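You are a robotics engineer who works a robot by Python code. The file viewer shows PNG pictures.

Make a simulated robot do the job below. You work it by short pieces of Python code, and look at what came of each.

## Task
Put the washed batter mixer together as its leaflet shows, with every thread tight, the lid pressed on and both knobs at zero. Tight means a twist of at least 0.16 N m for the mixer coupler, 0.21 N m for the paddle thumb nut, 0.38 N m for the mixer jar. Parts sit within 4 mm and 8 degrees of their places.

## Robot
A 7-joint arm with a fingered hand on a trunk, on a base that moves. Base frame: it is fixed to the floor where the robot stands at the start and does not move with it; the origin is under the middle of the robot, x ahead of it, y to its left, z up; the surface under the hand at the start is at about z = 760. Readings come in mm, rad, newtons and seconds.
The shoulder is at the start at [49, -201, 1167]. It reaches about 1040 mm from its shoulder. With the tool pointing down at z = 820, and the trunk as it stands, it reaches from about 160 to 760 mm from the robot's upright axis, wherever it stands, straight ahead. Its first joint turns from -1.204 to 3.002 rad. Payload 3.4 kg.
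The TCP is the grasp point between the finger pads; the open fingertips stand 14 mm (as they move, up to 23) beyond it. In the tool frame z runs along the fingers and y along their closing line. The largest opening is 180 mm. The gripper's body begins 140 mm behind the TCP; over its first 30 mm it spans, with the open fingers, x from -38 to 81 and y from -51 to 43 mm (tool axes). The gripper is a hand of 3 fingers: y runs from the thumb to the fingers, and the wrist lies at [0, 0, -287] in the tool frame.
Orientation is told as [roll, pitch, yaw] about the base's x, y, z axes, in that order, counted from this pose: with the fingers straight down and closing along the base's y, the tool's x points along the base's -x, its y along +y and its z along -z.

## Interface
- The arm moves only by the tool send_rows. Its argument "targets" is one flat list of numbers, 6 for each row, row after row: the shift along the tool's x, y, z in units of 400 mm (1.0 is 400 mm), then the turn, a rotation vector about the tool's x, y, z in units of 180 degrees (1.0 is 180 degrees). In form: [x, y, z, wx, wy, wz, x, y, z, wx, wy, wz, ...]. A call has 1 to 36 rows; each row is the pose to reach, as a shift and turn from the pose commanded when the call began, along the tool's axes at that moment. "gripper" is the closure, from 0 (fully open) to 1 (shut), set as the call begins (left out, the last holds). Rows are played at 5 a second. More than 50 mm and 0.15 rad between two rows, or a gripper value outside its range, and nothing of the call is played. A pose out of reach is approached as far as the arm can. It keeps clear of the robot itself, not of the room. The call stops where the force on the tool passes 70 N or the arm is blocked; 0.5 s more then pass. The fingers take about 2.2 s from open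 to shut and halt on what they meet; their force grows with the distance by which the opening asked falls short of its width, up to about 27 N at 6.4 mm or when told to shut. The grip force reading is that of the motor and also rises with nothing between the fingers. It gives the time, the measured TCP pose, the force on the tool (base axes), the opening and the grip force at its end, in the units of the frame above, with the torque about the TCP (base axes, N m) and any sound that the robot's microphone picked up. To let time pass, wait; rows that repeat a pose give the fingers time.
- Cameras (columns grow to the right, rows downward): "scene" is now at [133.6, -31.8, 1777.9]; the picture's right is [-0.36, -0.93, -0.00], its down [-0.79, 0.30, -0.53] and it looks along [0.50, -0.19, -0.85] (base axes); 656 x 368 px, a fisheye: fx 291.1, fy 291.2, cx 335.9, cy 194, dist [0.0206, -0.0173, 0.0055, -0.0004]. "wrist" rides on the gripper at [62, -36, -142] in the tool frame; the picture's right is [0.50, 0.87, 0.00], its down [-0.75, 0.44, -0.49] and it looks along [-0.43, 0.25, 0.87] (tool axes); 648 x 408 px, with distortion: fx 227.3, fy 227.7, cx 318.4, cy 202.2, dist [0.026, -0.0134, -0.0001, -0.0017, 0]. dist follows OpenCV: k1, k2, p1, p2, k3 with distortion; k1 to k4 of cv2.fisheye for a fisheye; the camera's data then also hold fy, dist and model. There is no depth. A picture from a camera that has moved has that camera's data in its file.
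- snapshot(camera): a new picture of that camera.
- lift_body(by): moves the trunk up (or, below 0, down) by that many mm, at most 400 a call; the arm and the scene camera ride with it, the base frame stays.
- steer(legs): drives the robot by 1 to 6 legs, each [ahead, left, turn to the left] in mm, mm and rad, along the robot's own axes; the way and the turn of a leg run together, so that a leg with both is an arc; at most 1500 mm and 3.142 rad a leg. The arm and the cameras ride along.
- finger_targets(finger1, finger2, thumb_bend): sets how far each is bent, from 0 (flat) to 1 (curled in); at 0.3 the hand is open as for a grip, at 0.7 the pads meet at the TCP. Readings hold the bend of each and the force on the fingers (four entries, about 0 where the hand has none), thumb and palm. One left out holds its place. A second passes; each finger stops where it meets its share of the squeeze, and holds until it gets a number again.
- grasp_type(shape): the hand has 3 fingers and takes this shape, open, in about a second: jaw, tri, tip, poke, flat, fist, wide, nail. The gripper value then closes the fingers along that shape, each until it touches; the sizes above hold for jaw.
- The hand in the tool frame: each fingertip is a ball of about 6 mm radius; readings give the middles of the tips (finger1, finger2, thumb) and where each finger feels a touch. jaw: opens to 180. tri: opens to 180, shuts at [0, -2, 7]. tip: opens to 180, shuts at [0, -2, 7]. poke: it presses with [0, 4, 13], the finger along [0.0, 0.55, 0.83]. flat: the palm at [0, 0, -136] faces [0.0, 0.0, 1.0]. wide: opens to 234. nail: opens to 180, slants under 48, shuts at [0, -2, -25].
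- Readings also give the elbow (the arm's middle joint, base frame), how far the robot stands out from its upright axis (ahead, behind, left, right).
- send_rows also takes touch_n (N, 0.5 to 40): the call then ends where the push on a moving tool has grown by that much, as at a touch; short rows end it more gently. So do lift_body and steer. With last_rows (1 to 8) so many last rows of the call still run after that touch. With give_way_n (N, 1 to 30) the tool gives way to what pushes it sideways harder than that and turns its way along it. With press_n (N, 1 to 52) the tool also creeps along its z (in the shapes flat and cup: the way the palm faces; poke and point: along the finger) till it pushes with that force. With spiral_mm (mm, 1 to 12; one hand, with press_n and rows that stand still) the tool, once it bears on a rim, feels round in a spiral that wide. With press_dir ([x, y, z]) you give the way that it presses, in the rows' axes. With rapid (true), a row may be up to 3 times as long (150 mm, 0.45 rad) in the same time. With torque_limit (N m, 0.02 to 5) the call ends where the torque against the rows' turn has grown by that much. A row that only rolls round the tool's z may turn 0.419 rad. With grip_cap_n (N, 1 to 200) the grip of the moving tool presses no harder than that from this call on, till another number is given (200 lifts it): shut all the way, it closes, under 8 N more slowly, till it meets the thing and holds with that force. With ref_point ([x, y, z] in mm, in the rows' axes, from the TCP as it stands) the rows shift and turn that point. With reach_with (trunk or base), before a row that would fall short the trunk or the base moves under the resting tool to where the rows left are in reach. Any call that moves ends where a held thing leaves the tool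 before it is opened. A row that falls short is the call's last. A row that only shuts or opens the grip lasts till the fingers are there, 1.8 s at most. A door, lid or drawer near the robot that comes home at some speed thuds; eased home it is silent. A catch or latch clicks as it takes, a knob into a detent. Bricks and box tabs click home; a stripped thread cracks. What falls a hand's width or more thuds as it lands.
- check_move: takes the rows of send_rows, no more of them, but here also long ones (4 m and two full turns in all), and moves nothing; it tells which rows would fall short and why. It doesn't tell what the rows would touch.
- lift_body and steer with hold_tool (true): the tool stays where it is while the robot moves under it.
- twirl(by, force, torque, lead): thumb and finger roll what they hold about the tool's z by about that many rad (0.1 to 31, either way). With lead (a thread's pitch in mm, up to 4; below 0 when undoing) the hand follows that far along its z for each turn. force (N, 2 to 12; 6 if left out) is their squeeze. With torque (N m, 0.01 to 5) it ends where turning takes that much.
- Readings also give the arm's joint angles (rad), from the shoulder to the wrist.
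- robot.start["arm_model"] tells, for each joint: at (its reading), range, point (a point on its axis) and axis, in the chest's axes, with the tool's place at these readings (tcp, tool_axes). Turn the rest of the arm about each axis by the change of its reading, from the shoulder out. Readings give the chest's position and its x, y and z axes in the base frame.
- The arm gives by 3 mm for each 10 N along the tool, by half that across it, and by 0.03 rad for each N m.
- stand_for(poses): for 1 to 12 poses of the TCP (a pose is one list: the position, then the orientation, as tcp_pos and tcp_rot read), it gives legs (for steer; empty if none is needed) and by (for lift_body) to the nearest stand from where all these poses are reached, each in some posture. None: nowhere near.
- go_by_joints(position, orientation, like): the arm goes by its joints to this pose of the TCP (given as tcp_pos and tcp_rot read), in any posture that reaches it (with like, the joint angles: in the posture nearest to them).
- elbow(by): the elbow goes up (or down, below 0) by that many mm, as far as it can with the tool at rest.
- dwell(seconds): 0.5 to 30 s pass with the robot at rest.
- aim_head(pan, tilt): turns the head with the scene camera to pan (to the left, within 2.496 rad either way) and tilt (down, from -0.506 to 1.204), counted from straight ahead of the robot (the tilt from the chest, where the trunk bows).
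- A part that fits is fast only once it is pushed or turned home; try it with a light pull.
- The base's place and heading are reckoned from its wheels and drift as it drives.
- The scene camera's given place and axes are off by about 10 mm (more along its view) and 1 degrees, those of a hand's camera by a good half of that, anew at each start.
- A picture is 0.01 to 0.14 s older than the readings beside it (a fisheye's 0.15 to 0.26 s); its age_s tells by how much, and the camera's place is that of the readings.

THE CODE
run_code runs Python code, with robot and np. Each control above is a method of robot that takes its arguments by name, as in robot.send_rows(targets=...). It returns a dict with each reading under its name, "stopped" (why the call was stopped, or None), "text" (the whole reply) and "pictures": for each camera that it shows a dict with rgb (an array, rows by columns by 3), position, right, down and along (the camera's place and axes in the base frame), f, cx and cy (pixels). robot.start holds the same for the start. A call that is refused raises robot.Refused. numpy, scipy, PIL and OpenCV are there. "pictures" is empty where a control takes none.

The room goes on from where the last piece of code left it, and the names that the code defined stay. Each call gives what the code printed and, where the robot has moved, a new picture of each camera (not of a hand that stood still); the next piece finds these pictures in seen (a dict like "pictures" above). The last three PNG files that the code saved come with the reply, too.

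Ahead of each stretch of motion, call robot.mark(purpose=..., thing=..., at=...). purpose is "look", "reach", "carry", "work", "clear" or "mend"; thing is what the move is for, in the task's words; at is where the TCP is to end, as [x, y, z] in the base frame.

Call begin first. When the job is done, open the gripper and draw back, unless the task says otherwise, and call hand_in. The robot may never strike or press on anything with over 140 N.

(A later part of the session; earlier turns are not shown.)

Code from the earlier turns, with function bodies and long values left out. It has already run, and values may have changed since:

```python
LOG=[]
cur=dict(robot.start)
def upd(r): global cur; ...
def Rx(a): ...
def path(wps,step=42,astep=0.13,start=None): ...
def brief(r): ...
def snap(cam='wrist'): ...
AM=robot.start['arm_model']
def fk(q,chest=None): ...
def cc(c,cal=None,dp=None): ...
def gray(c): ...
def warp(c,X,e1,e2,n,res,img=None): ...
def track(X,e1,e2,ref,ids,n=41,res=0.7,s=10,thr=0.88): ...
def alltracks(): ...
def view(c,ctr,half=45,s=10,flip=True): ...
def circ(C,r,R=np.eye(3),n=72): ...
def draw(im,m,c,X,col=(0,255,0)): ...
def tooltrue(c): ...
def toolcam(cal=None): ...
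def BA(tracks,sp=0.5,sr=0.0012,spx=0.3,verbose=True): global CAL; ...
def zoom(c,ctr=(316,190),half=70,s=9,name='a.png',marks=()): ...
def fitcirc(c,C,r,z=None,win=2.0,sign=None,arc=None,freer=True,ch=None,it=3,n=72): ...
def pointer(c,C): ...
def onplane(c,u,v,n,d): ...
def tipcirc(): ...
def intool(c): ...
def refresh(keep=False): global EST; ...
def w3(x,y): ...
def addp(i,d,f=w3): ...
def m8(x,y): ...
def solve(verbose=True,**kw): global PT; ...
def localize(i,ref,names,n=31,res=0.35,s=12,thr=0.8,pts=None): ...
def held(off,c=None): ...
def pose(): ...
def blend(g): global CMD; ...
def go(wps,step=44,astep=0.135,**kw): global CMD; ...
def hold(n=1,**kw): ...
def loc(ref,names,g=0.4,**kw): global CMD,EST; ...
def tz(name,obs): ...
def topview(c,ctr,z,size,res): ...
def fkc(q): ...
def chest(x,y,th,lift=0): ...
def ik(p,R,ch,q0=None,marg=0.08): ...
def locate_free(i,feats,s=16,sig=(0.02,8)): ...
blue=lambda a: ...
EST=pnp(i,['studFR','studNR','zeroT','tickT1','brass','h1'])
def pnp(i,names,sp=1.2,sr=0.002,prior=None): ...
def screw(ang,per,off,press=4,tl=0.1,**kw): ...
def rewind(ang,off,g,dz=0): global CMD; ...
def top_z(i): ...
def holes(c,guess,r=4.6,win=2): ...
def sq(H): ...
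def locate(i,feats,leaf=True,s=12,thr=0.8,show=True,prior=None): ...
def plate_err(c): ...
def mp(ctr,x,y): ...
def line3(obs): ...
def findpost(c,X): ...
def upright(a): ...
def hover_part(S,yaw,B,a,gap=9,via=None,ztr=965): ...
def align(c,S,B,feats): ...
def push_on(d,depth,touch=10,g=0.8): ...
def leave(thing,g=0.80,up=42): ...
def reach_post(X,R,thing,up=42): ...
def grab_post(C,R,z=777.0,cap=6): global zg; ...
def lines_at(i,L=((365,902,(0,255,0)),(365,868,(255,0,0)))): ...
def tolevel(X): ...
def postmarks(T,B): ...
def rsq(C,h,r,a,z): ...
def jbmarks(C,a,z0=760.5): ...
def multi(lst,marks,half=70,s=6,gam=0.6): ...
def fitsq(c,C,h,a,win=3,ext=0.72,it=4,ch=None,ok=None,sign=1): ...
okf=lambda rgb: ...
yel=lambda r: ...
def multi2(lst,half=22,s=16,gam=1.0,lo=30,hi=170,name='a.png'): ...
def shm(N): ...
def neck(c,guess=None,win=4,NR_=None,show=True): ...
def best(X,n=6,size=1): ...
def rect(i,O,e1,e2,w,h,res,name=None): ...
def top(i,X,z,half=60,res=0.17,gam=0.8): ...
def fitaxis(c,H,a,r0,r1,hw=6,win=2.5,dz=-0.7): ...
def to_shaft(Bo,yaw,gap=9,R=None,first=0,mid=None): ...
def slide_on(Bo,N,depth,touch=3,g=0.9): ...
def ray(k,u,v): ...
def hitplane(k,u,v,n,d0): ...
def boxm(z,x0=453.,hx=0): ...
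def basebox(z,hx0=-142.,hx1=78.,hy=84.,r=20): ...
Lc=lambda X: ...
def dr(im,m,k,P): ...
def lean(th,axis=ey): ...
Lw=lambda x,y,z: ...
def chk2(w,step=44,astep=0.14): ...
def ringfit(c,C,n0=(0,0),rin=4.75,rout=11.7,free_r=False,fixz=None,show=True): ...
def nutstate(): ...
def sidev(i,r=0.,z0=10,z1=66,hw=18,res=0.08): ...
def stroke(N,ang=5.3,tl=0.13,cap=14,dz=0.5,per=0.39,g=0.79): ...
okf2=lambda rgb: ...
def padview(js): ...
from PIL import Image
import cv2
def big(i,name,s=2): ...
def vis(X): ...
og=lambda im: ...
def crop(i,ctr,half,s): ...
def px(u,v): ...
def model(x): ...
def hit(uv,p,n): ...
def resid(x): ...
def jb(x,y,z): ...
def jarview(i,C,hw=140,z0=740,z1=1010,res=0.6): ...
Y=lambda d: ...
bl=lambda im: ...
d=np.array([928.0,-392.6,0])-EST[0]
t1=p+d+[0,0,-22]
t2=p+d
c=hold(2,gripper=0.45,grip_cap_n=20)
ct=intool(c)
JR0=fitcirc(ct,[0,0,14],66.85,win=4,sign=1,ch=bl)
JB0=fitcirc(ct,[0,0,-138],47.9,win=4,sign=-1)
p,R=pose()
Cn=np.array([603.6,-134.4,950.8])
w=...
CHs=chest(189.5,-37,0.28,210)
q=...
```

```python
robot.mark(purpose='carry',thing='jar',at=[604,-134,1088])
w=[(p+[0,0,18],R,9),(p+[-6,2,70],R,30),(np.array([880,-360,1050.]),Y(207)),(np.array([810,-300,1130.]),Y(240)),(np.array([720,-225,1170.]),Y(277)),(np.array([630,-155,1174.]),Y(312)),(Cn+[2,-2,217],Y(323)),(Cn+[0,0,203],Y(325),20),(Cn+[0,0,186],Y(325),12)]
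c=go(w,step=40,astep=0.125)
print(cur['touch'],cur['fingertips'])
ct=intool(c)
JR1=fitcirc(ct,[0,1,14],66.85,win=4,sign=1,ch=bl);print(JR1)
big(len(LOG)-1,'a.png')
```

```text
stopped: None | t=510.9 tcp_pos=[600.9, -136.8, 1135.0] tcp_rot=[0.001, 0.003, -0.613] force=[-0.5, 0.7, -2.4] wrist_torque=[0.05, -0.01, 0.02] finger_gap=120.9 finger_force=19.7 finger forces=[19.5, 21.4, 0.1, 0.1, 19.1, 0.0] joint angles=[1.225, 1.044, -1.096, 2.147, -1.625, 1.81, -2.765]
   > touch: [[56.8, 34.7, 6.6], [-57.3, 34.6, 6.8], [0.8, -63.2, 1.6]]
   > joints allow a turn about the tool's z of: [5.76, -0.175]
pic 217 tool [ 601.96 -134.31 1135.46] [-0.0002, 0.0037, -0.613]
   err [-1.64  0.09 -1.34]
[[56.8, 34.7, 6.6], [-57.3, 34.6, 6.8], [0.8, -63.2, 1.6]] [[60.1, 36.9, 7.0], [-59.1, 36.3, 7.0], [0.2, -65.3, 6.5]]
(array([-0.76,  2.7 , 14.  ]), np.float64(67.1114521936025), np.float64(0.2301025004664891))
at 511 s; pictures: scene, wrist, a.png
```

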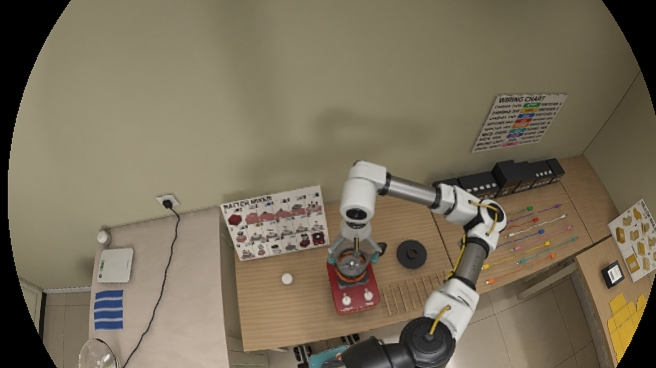

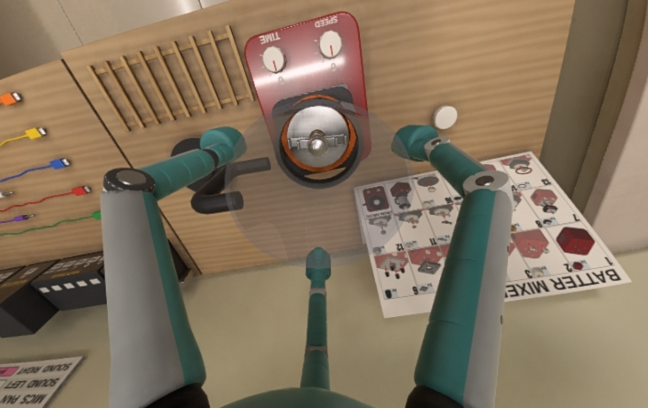

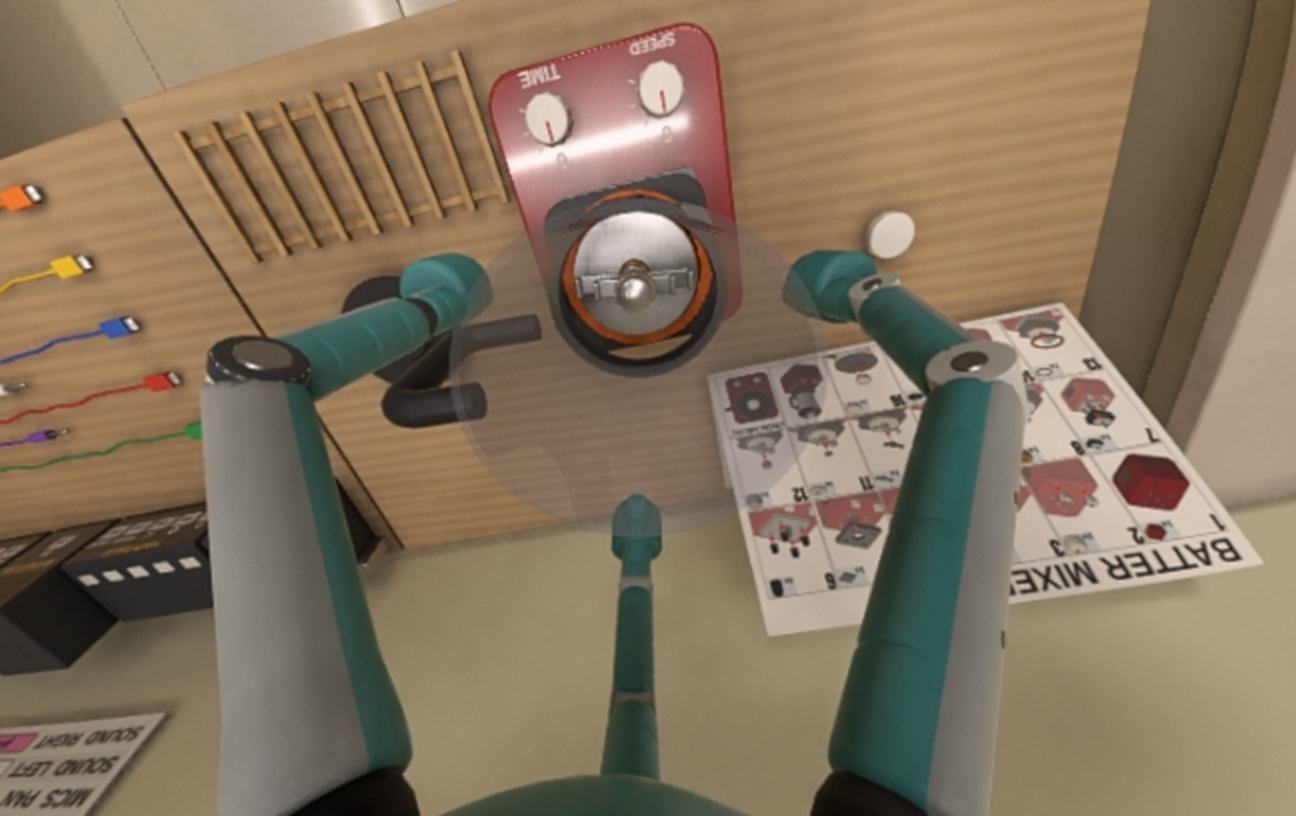

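```python
c=LOG[217];ct=intool(c)
JB1=fitcirc(ct,[0.5,3,-138],47.9,win=3,sign=-1);print(JB1)
N1=fitcirc(c,Cn,45.8,win=3,sign=-1,ch=lambda im:im[...,2]);print(N1)
N2=neck(c,guess=Cn)
print('collar',held(JB1[0]))
zoom(c,(318,140),55,10,marks=[circ(held(JB1[0]),JB1[1]),circ(N1[0],N1[1])])
zoom(c,(318,140),55,10,name='b.png')
```

```text
(array([   0.66,    2.87, -138.  ]), np.float64(47.736572075903325), np.float64(0.472665464385559))
(array([ 604.74, -133.73,  950.8 ]), np.float64(45.696724913376585), np.float64(0.30728254025987844))
neck [ 604.61 -133.63  950.  ] n 117 res 0.18491401144001504
collar [ 603.72 -132.07  997.46]
at 511 s; pictures: a.png, b.png
```

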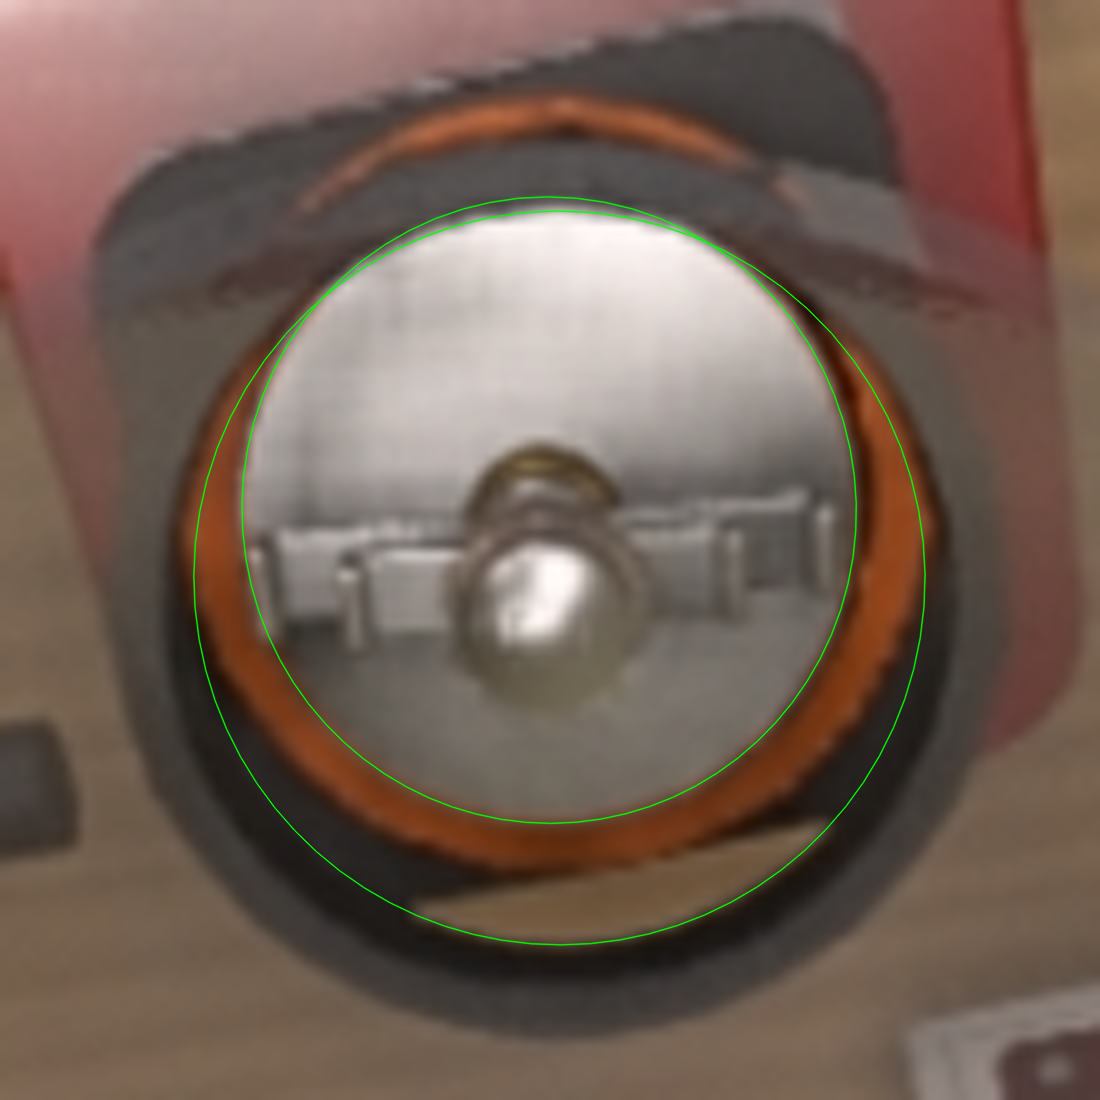

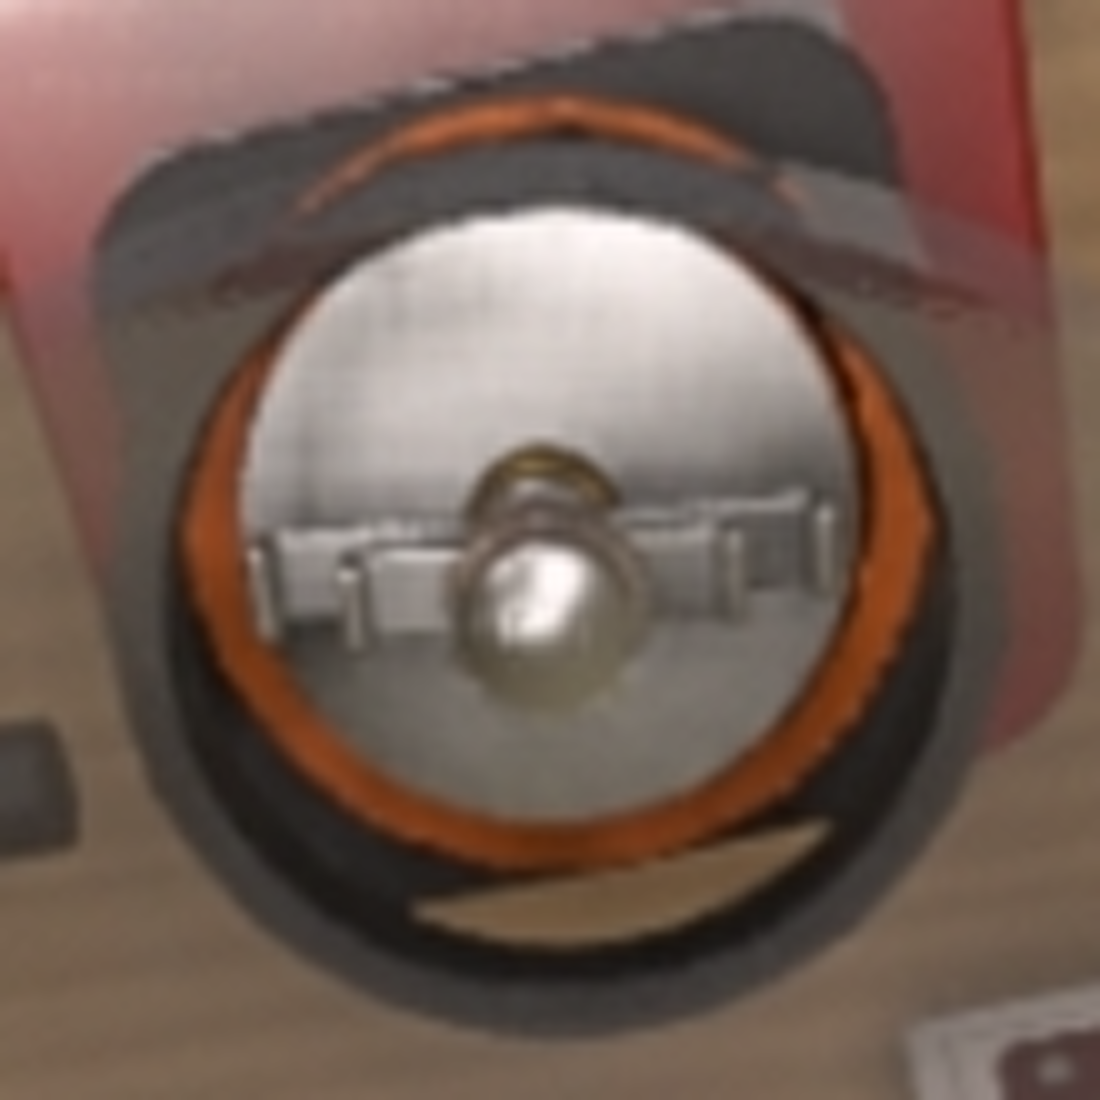

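```python
offJ=np.array([0.1,2.5,-138.])
Cn=np.array([604.7,-133.7,950.5])
p,R=pose()
R1=Y(325)
d=Cn-held(offJ);print(d)
tg=p+[d[0],d[1],d[2]+4]
c=go([(p+[d[0],d[1],-6],R1),(tg,R1,8)],touch_n=3)
ct=intool(c)
JB1=fitcirc(ct,[0.5,3,-138],47.9,win=3,sign=-1);print(JB1)
N1=fitcirc(c,Cn,45.8,win=2.5,sign=-1,ch=lambda im:im[...,2]);print(N1)
print('collar',held(offJ))
zoom(c,(318,140),55,10,marks=[circ(held(offJ),47.9),circ(N1[0],N1[1])])
```

```text
[  1.65  -1.65 -46.97]
stopped: None | t=513.1 tcp_pos=[602.3, -136.7, 1093.2] tcp_rot=[0.003, 0.0, -0.605] force=[-0.3, 0.2, -2.2] wrist_torque=[0.01, 0.0, 0.05] finger_gap=120.9 finger_force=20.2 finger forces=[19.7, 21.4, 0.0, 0.0, 19.1, 0.0] joint angles=[1.152, 1.059, -1.131, 2.15, -1.71, 1.737, -2.796]
   > touch: [[57.0, 35.6, 6.5], [-56.9, 34.9, 7.3], [0.3, -63.1, 1.8]]
   > joints allow a turn about the tool's z of: [5.76, -0.175]
pic 218 tool [ 602.79 -137.6  1094.4 ] [0.0038, -0.0011, -0.6055]
   err [-1.89 -1.58  1.04]
(array([  -1.34,    1.51, -138.  ]), np.float64(45.0079453789098), np.float64(0.179373244554422))
(array([ 604.52, -135.39,  950.5 ]), np.float64(45.90342832728178), np.float64(0.13069401379252554))
collar [ 604.72 -135.25  956.42]
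at 513 s; pictures: scene, wrist, a.png
```

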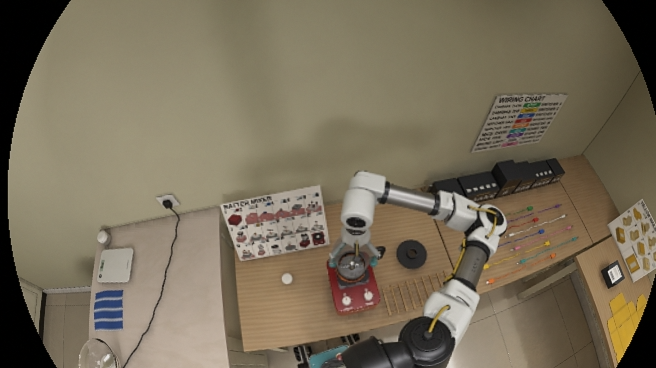

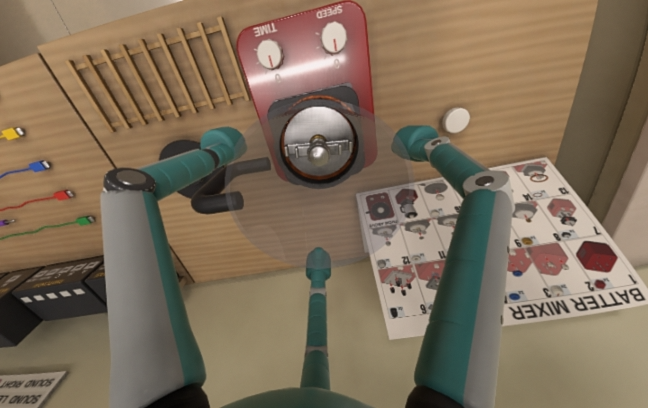

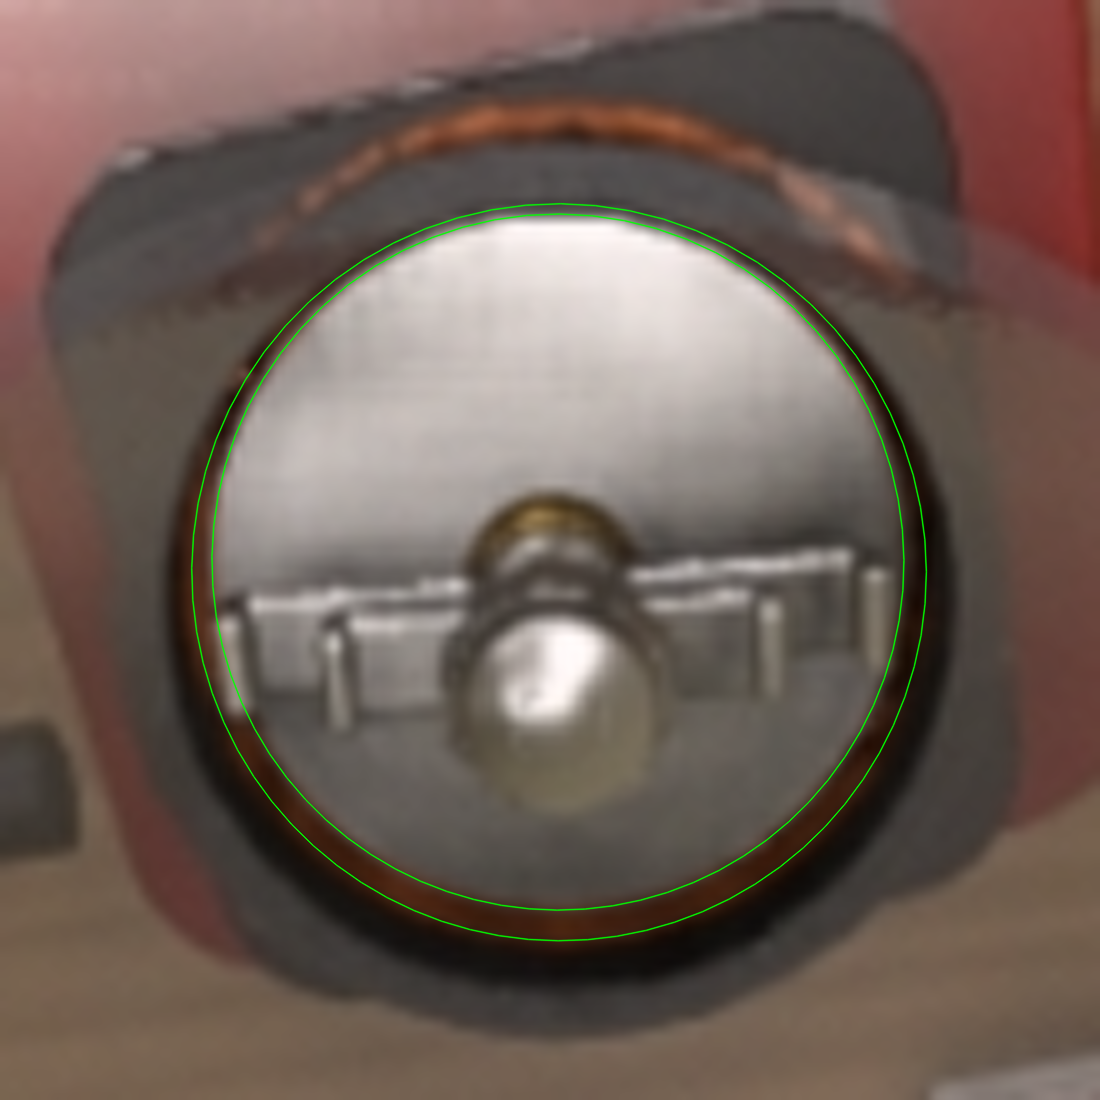

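```python
p,R=pose()
c=go([(p+[0,0,-17],R,2.2)],touch_n=4.5)
print(cur['touch'],'collar',held(offJ))
N1=fitcirc(c,Cn,45.8,win=2.5,sign=-1,ch=lambda im:im[...,2]);print(N1)
zoom(c,(318,140),55,10,marks=[circ(held(offJ),47.9),circ(N1[0],N1[1])])
```

```text
stopped: stopped in row 7: the force on the tool changed by as much as was asked; the commanded pose now lies on the row's line, as far along as the tool got | t=514.9 tcp_pos=[603.8, -136.9, 1083.8] tcp_rot=[0.004, 0.0, -0.605] force=[-2.3, -0.6, -1.8] wrist_torque=[0.05, 0.02, 0.04] finger_gap=120.2 finger_force=19.2 finger forces=[20.0, 20.6, 0.1, 0.1, 20.0, 0.1] joint angles=[1.134, 1.061, -1.14, 2.147, -1.728, 1.719, -2.801]
   > touch: [[56.7, 34.8, 7.3], [-56.0, 34.8, 7.0], [-0.1, -62.9, 1.9]]
   > joints allow a turn about the tool's z of: [5.76, -0.175]
   > stopped in row 7: the force on the tool changed by as much as was asked; the commanded pose now lies on the row's line, as far along as the tool got
pic 219 tool [ 603.15 -136.92 1083.18] [0.0048, -0.0, -0.6045]
   err [-0.86 -0.35  6.44]
[[56.7, 34.8, 7.3], [-56.0, 34.8, 7.0], [-0.1, -62.9, 1.9]] collar [ 605.03 -134.37  945.19]
(array([ 604.14, -134.25,  950.5 ]), np.float64(45.72413710524611), np.float64(0.1264070418560869))
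at 515 s; pictures: scene, wrist, a.png
```

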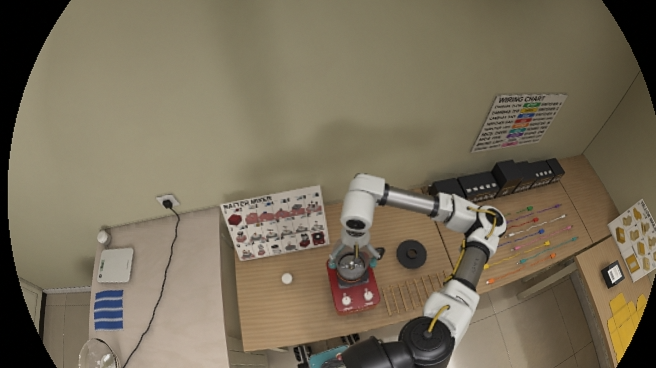

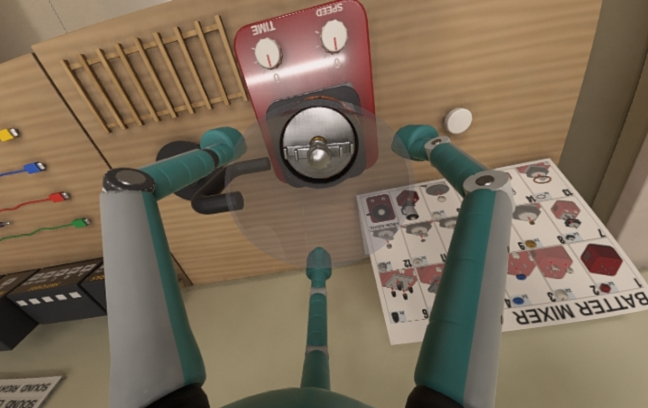

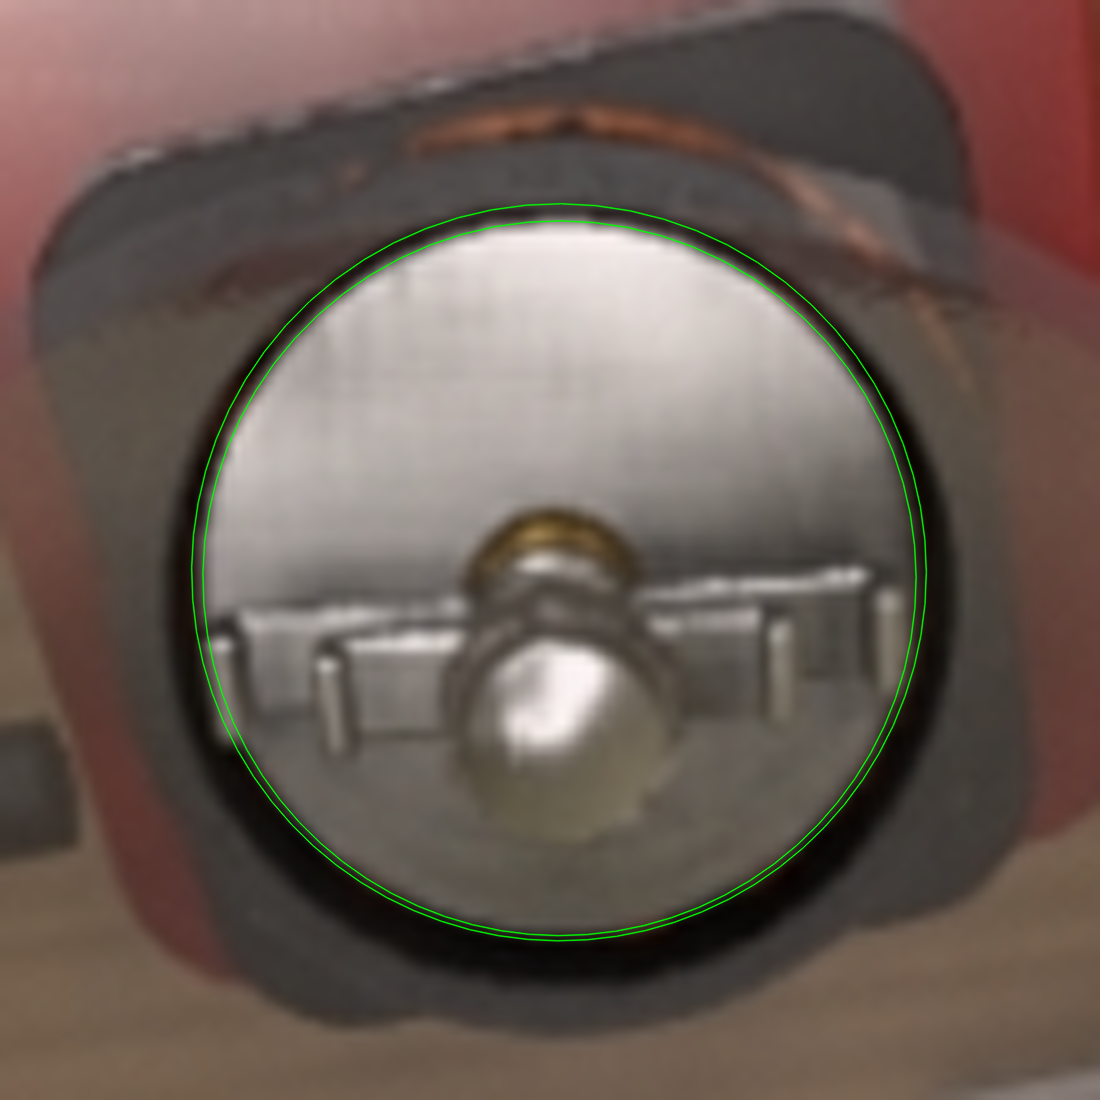

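```python
robot.mark(purpose='work',thing='jar',at=[604,-134,1080])
ct=intool(LOG[-1]);JR1=fitcirc(ct,[-0.7,2.7,14],67,win=3,sign=1,ch=bl);print(JR1)
c=screw(5.5,0.2,[-0.2,2.6],press=4,tl=0.16,grip_cap_n=11)
print(cur['touch'],'collar',held(offJ))
big(len(LOG)-1,'a.png')
```

```text
(array([-0.9 ,  2.92, 14.  ]), np.float64(67.22976696478644), np.float64(0.4269514485795455))
stopped: None | t=521.1 tcp_pos=[605.4, -137.2, 1079.8] tcp_rot=[0.002, 0.002, 0.174] force=[-1.9, -0.9, -0.4] wrist_torque=[-0.02, -0.02, 0.09] finger_gap=123.5 finger_force=11.2 finger forces=[11.2, 10.5, 0.0, 0.0, 9.5, 0.0] joint angles=[0.845, 0.963, -0.787, 2.14, -1.833, 1.902, 2.649]
   > touch: [[57.1, 35.4, 7.2], [-55.9, 34.4, 6.5], [-0.1, -63.4, 0.9]]
   > joints allow a turn about the tool's z of: [0.349, -5.585]
pic 220 tool [ 604.41 -135.43 1080.49] [0.0027, 0.0018, 0.175]
turned 5.45 dz -3.344241202972171
[[57.1, 35.4, 7.2], [-55.9, 34.4, 6.5], [-0.1, -63.4, 0.9]] collar [ 603.77 -132.63  942.49]
at 521 s; pictures: scene, wrist, a.png
```

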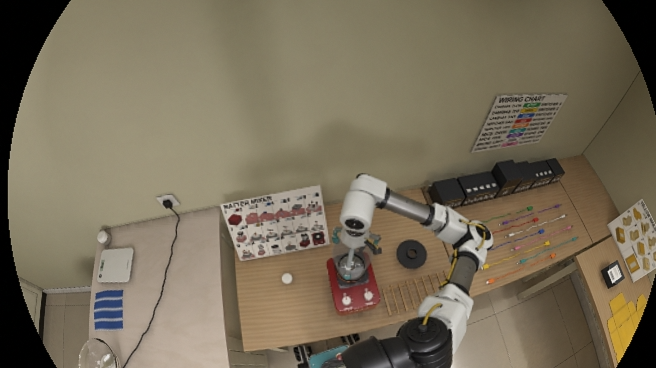

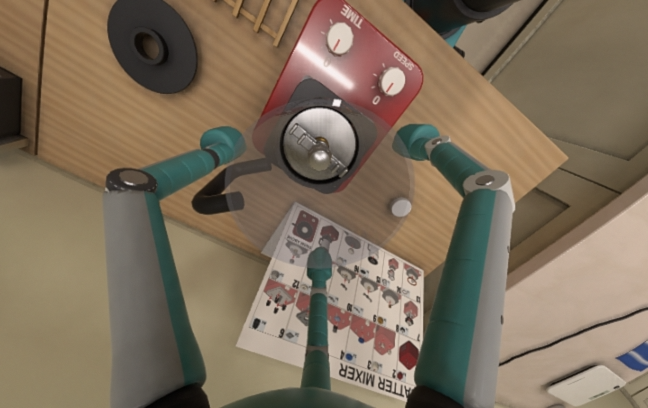

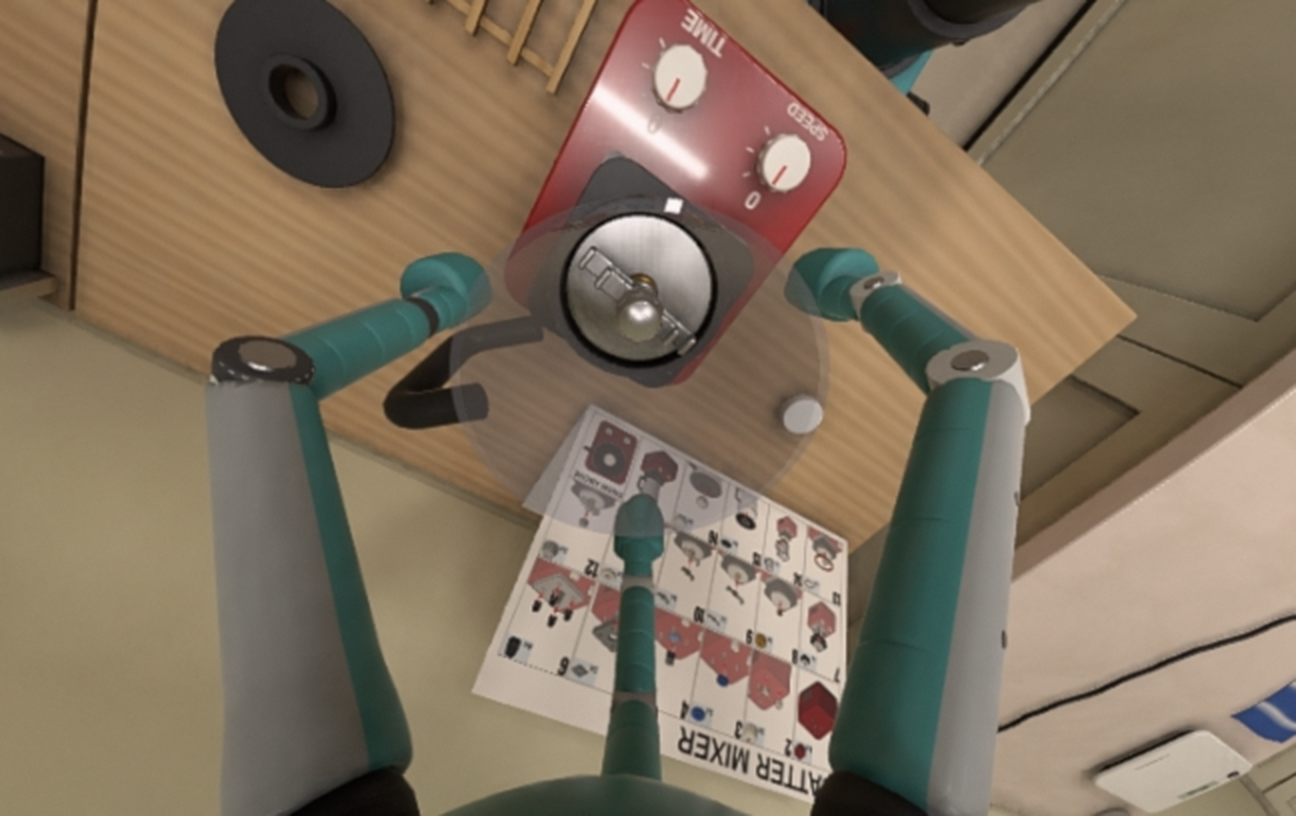

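```python
def rewindJ(ang,off,up=32,g=0.17,dz=0):
    n=int(np.ceil(ang/0.40));T=[0]*6
    T+=[0,0,-up/2/400,0,0,0, 0,0,-up/400,0,0,0]
    for k in range(1,n+1):
        a=-ang*k/n;a=(a+np.pi)%(2*np.pi)-np.pi;T+=[0,0,-up/400,0,0,a/np.pi]
    T+=[0,0,-up/2/400,0,0,a/np.pi, 0,0,dz/400,0,0,a/np.pi]
    r=upd(robot.send_rows(targets=T,ref_point=[-float(off[0]),float(off[1]),0.],gripper=g));brief(r);c=refresh();blend(1);return c
c=rewindJ(np.radians(222),[-0.4,2.0])
ct=intool(c);JR1=fitcirc(ct,[-0.7,2.0,14],67,win=4,sign=1,ch=bl);print(JR1)
big(len(LOG)-1,'a.png')
```

```text
stopped: None | t=525.4 tcp_pos=[601.8, -134.0, 1079.5] tcp_rot=[0.002, -0.003, -2.239] force=[0.3, 0.4, 0.8] wrist_torque=[0.0, 0.0, 0.0] finger_gap=149.5 finger_force=0.1 finger forces=[0.0, 0.0, 0.1, 0.0, 0.0, 0.0] joint angles=[1.107, 1.044, -1.122, 2.142, -1.745, 1.731, -1.164]
   > joints allow a turn about the tool's z of: [4.189, -1.745]
pic 221 tool [ 601.97 -132.66 1081.18] [-0.0009, -0.0034, -2.2378]
(array([-1.8 ,  1.28, 14.  ]), np.float64(67.39962512908586), np.float64(0.29997974843879316))
at 525 s; pictures: scene, wrist, a.png
```

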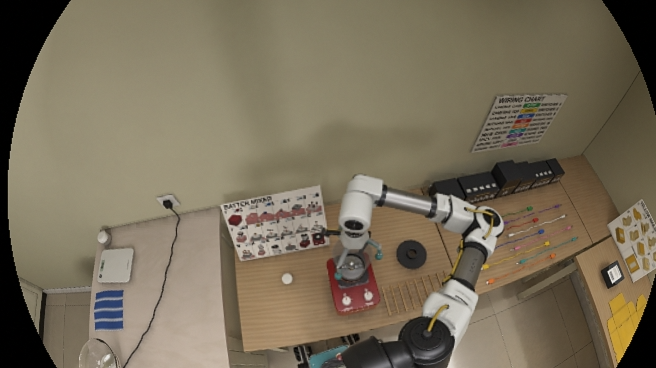

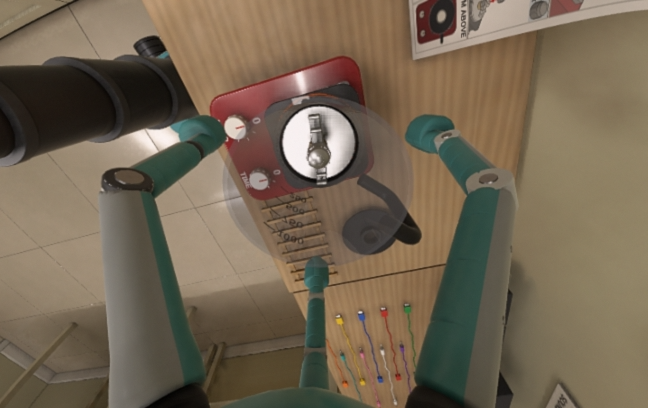

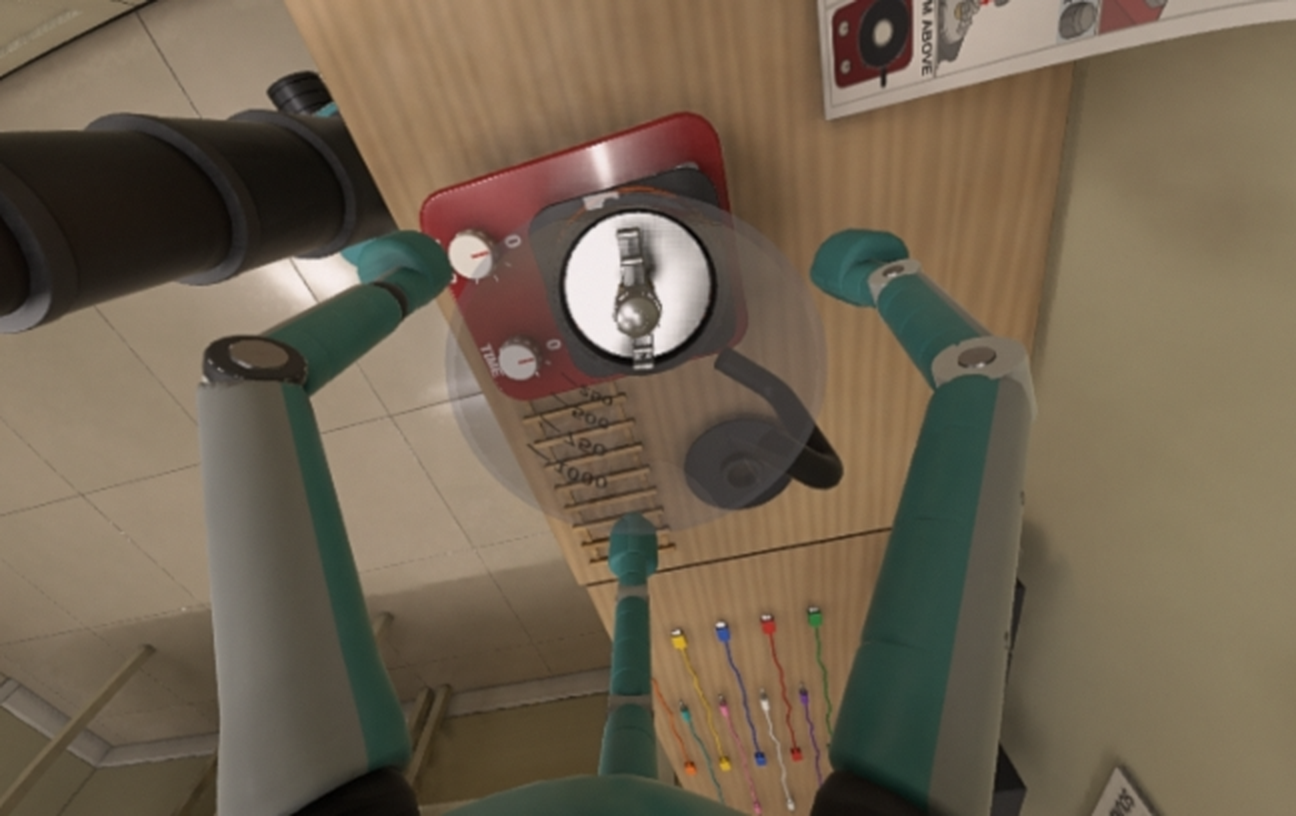

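```python
c=hold(2,gripper=0.45,grip_cap_n=12)
ct=intool(c);JR1=fitcirc(ct,[-1,1.7,14],67,win=4,sign=1,ch=bl);print(JR1)
offS=JR1[0][:2]+[0.5,0]
c=screw(3.6,0.1,offS,press=3,tl=0.3)
print(cur['touch'],'collar',held(offJ))
big(len(LOG)-1,'a.png')
```

```text
stopped: None | t=526.5 tcp_pos=[601.6, -134.0, 1079.3] tcp_rot=[0.003, -0.004, -2.24] force=[-1.2, 0.0, 0.3] wrist_torque=[-0.09, -0.06, 0.05] finger_gap=123.8 finger_force=12.0 finger forces=[11.8, 11.1, 0.0, 0.0, 11.9, 0.0] joint angles=[1.107, 1.044, -1.122, 2.143, -1.747, 1.731, -1.161]
   > mean force: [-0.32, 0.55, 0.24]
   > touch: [[57.9, 33.0, 6.2], [-55.8, 33.3, 7.7], [1.5, -65.3, -0.6]]
   > joints allow a turn about the tool's z of: [4.189, -1.745]
pic 222 tool [ 601.76 -132.61 1080.94] [0.0013, -0.0032, -2.2389]
(array([-1.83,  1.57, 14.  ]), np.float64(67.57227855233029), np.float64(0.5513719532220016))
stopped: stopped in row 7: the torque grew by the amount asked; the commanded pose is now the measured one | t=528.5 tcp_pos=[602.4, -132.1, 1079.1] tcp_rot=[0.004, -0.002, -2.783] force=[0.4, 0.5, 1.8] wrist_torque=[-0.02, -0.05, -0.21] finger_gap=124.2 finger_force=11.6 finger forces=[11.2, 12.7, 0.0, 0.0, 11.4, 0.0] joint angles=[1.079, 1.033, -1.091, 2.142, -1.758, 1.749, -0.62]
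   > touch: [[57.0, 35.0, 6.6], [-56.4, 31.0, 6.5], [-0.7, -63.7, -0.7]]
   > joints allow a turn about the tool's z of: [3.665, -2.269]
   > stopped in row 7: the torque grew by the amount asked; the commanded pose is now the measured one
pic 223 tool [ 602.14 -131.91 1079.77] [0.0042, -0.0019, -2.7835]
turned 0.541 dz -0.6860588953211391
[[57.0, 35.0, 6.6], [-56.4, 31.0, 6.5], [-0.7, -63.7, -0.7]] collar [ 602.88 -134.93  941.78]
at 528 s; pictures: scene, wrist, a.png
```

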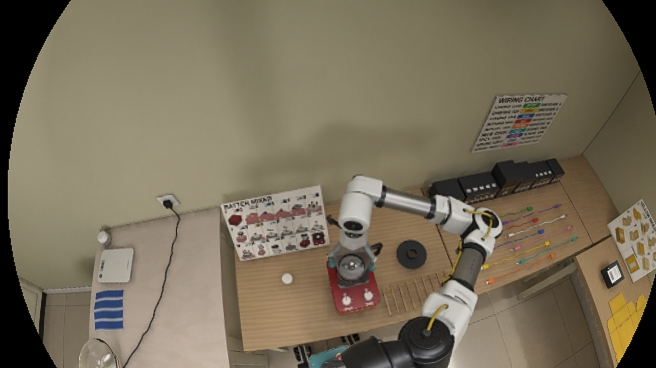

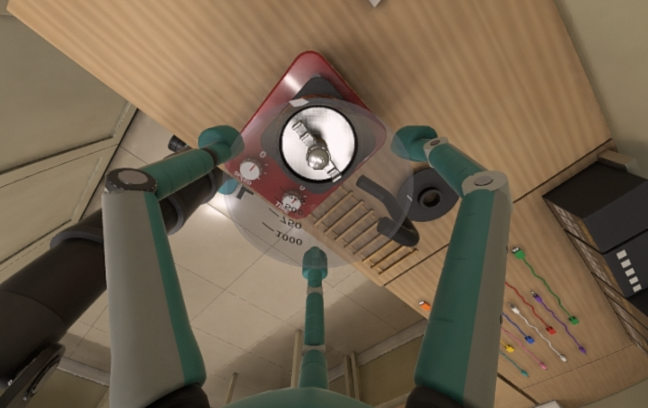

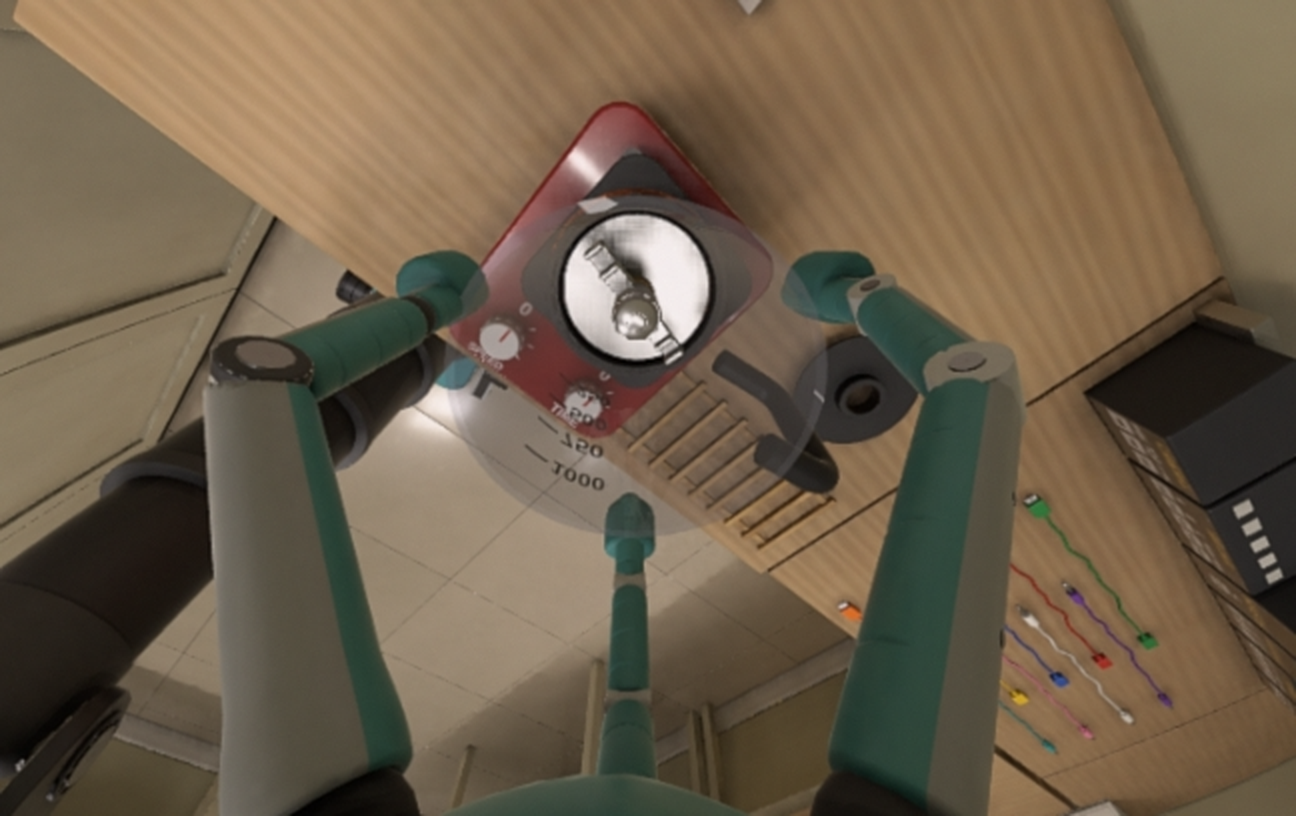

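```python
c=screw(0.12,0.03,offS,press=None,tl=0.72,grip_cap_n=16)
print(cur['touch'],cur['text'][-200:])
```

```text
stopped: None | t=529.8 tcp_pos=[599.8, -132.9, 1078.2] tcp_rot=[0.006, -0.005, -2.882] force=[-2.7, 0.9, -0.1] wrist_torque=[0.01, 0.0, 0.55] finger_gap=122.7 finger_force=15.7 finger forces=[17.2, 15.0, 0.1, 0.0, 17.4, 0.0] joint angles=[1.073, 1.03, -1.086, 2.138, -1.756, 1.754, -0.52]
   > touch: [[58.9, 32.9, 7.4], [-55.1, 33.4, 6.8], [1.8, -63.6, 0.4]]
   > joints allow a turn about the tool's z of: [3.491, -2.443]
pic 224 tool [ 602.04 -132.4  1079.24] [0.0059, -0.0036, -2.883]
turned 0.09999999999999998 dz -0.7168546694758788
[[58.9, 32.9, 7.4], [-55.1, 33.4, 6.8], [1.8, -63.6, 0.4]] ands out: [484.0, 277.0, 248.0, 602.0]
chest position: [188.7, -44.6, 1404.9]
chest axes: [[0.9615, 0.2747, -0.0025], [-0.2747, 0.9615, 0.0043], [0.0036, -0.0034, 1.0]]
head pan, tilt: [-0.365, 1.005]
at 530 s; pictures: scene, wrist
```

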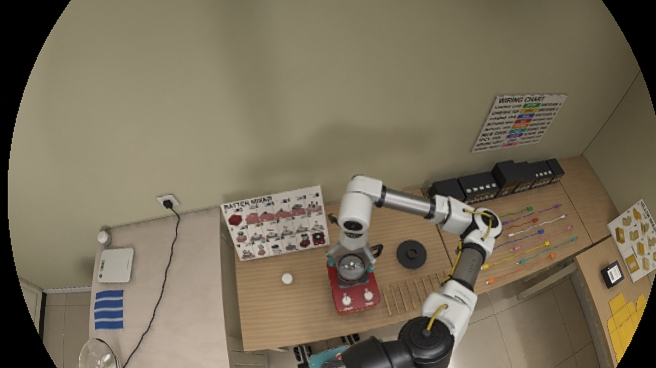

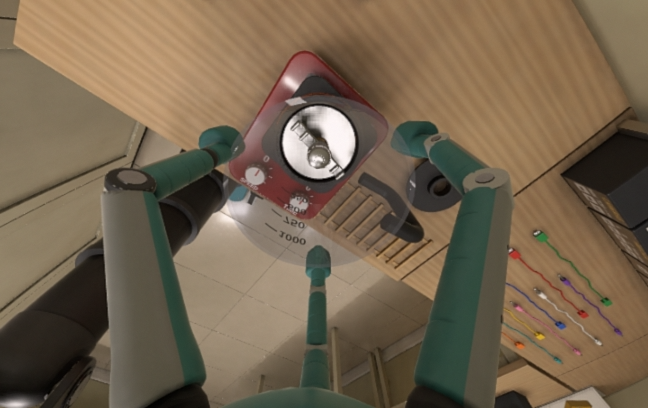

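```python
L0=np.array([687.5,-416.6,798.6])
ims=[]
for i,z in [(197,798.6),(199,798.6),(214,798.6),(213,798.6),(171,798.6),(220,798.6)]:
    r=top(i,L0,z,half=90,res=0.4,gam=0.5).copy();n=r.shape[0]
    for rr in (27,18): cv2.circle(r,(n//2,n//2),int(rr/0.4),(255,0,0),1)
    cv2.putText(r,str(i),(5,20),0,0.7,(255,255,255),2);ims.append(r)
    print(i,np.round(cc(LOG[i])['position']))
Image.fromarray(np.vstack([np.hstack(ims[:3]),np.hstack(ims[3:])])).save('a.png')
ims=[jarview(i,L0,hw=90,z0=730,z1=850,res=0.27) for i in (199,215,171,55)]
Image.fromarray(np.vstack([np.hstack(ims[:2]),np.hstack(ims[2:])])).save('b.png')
```

```text
197 [ 556. -565. 1007.]
199 [ 556. -570.  942.]
214 [ 984. -347. 1119.]
213 [ 759. -226. 1212.]
171 [ 530. -165. 1164.]
220 [ 543. -184. 1239.]
at 530 s; pictures: a.png, b.png
```

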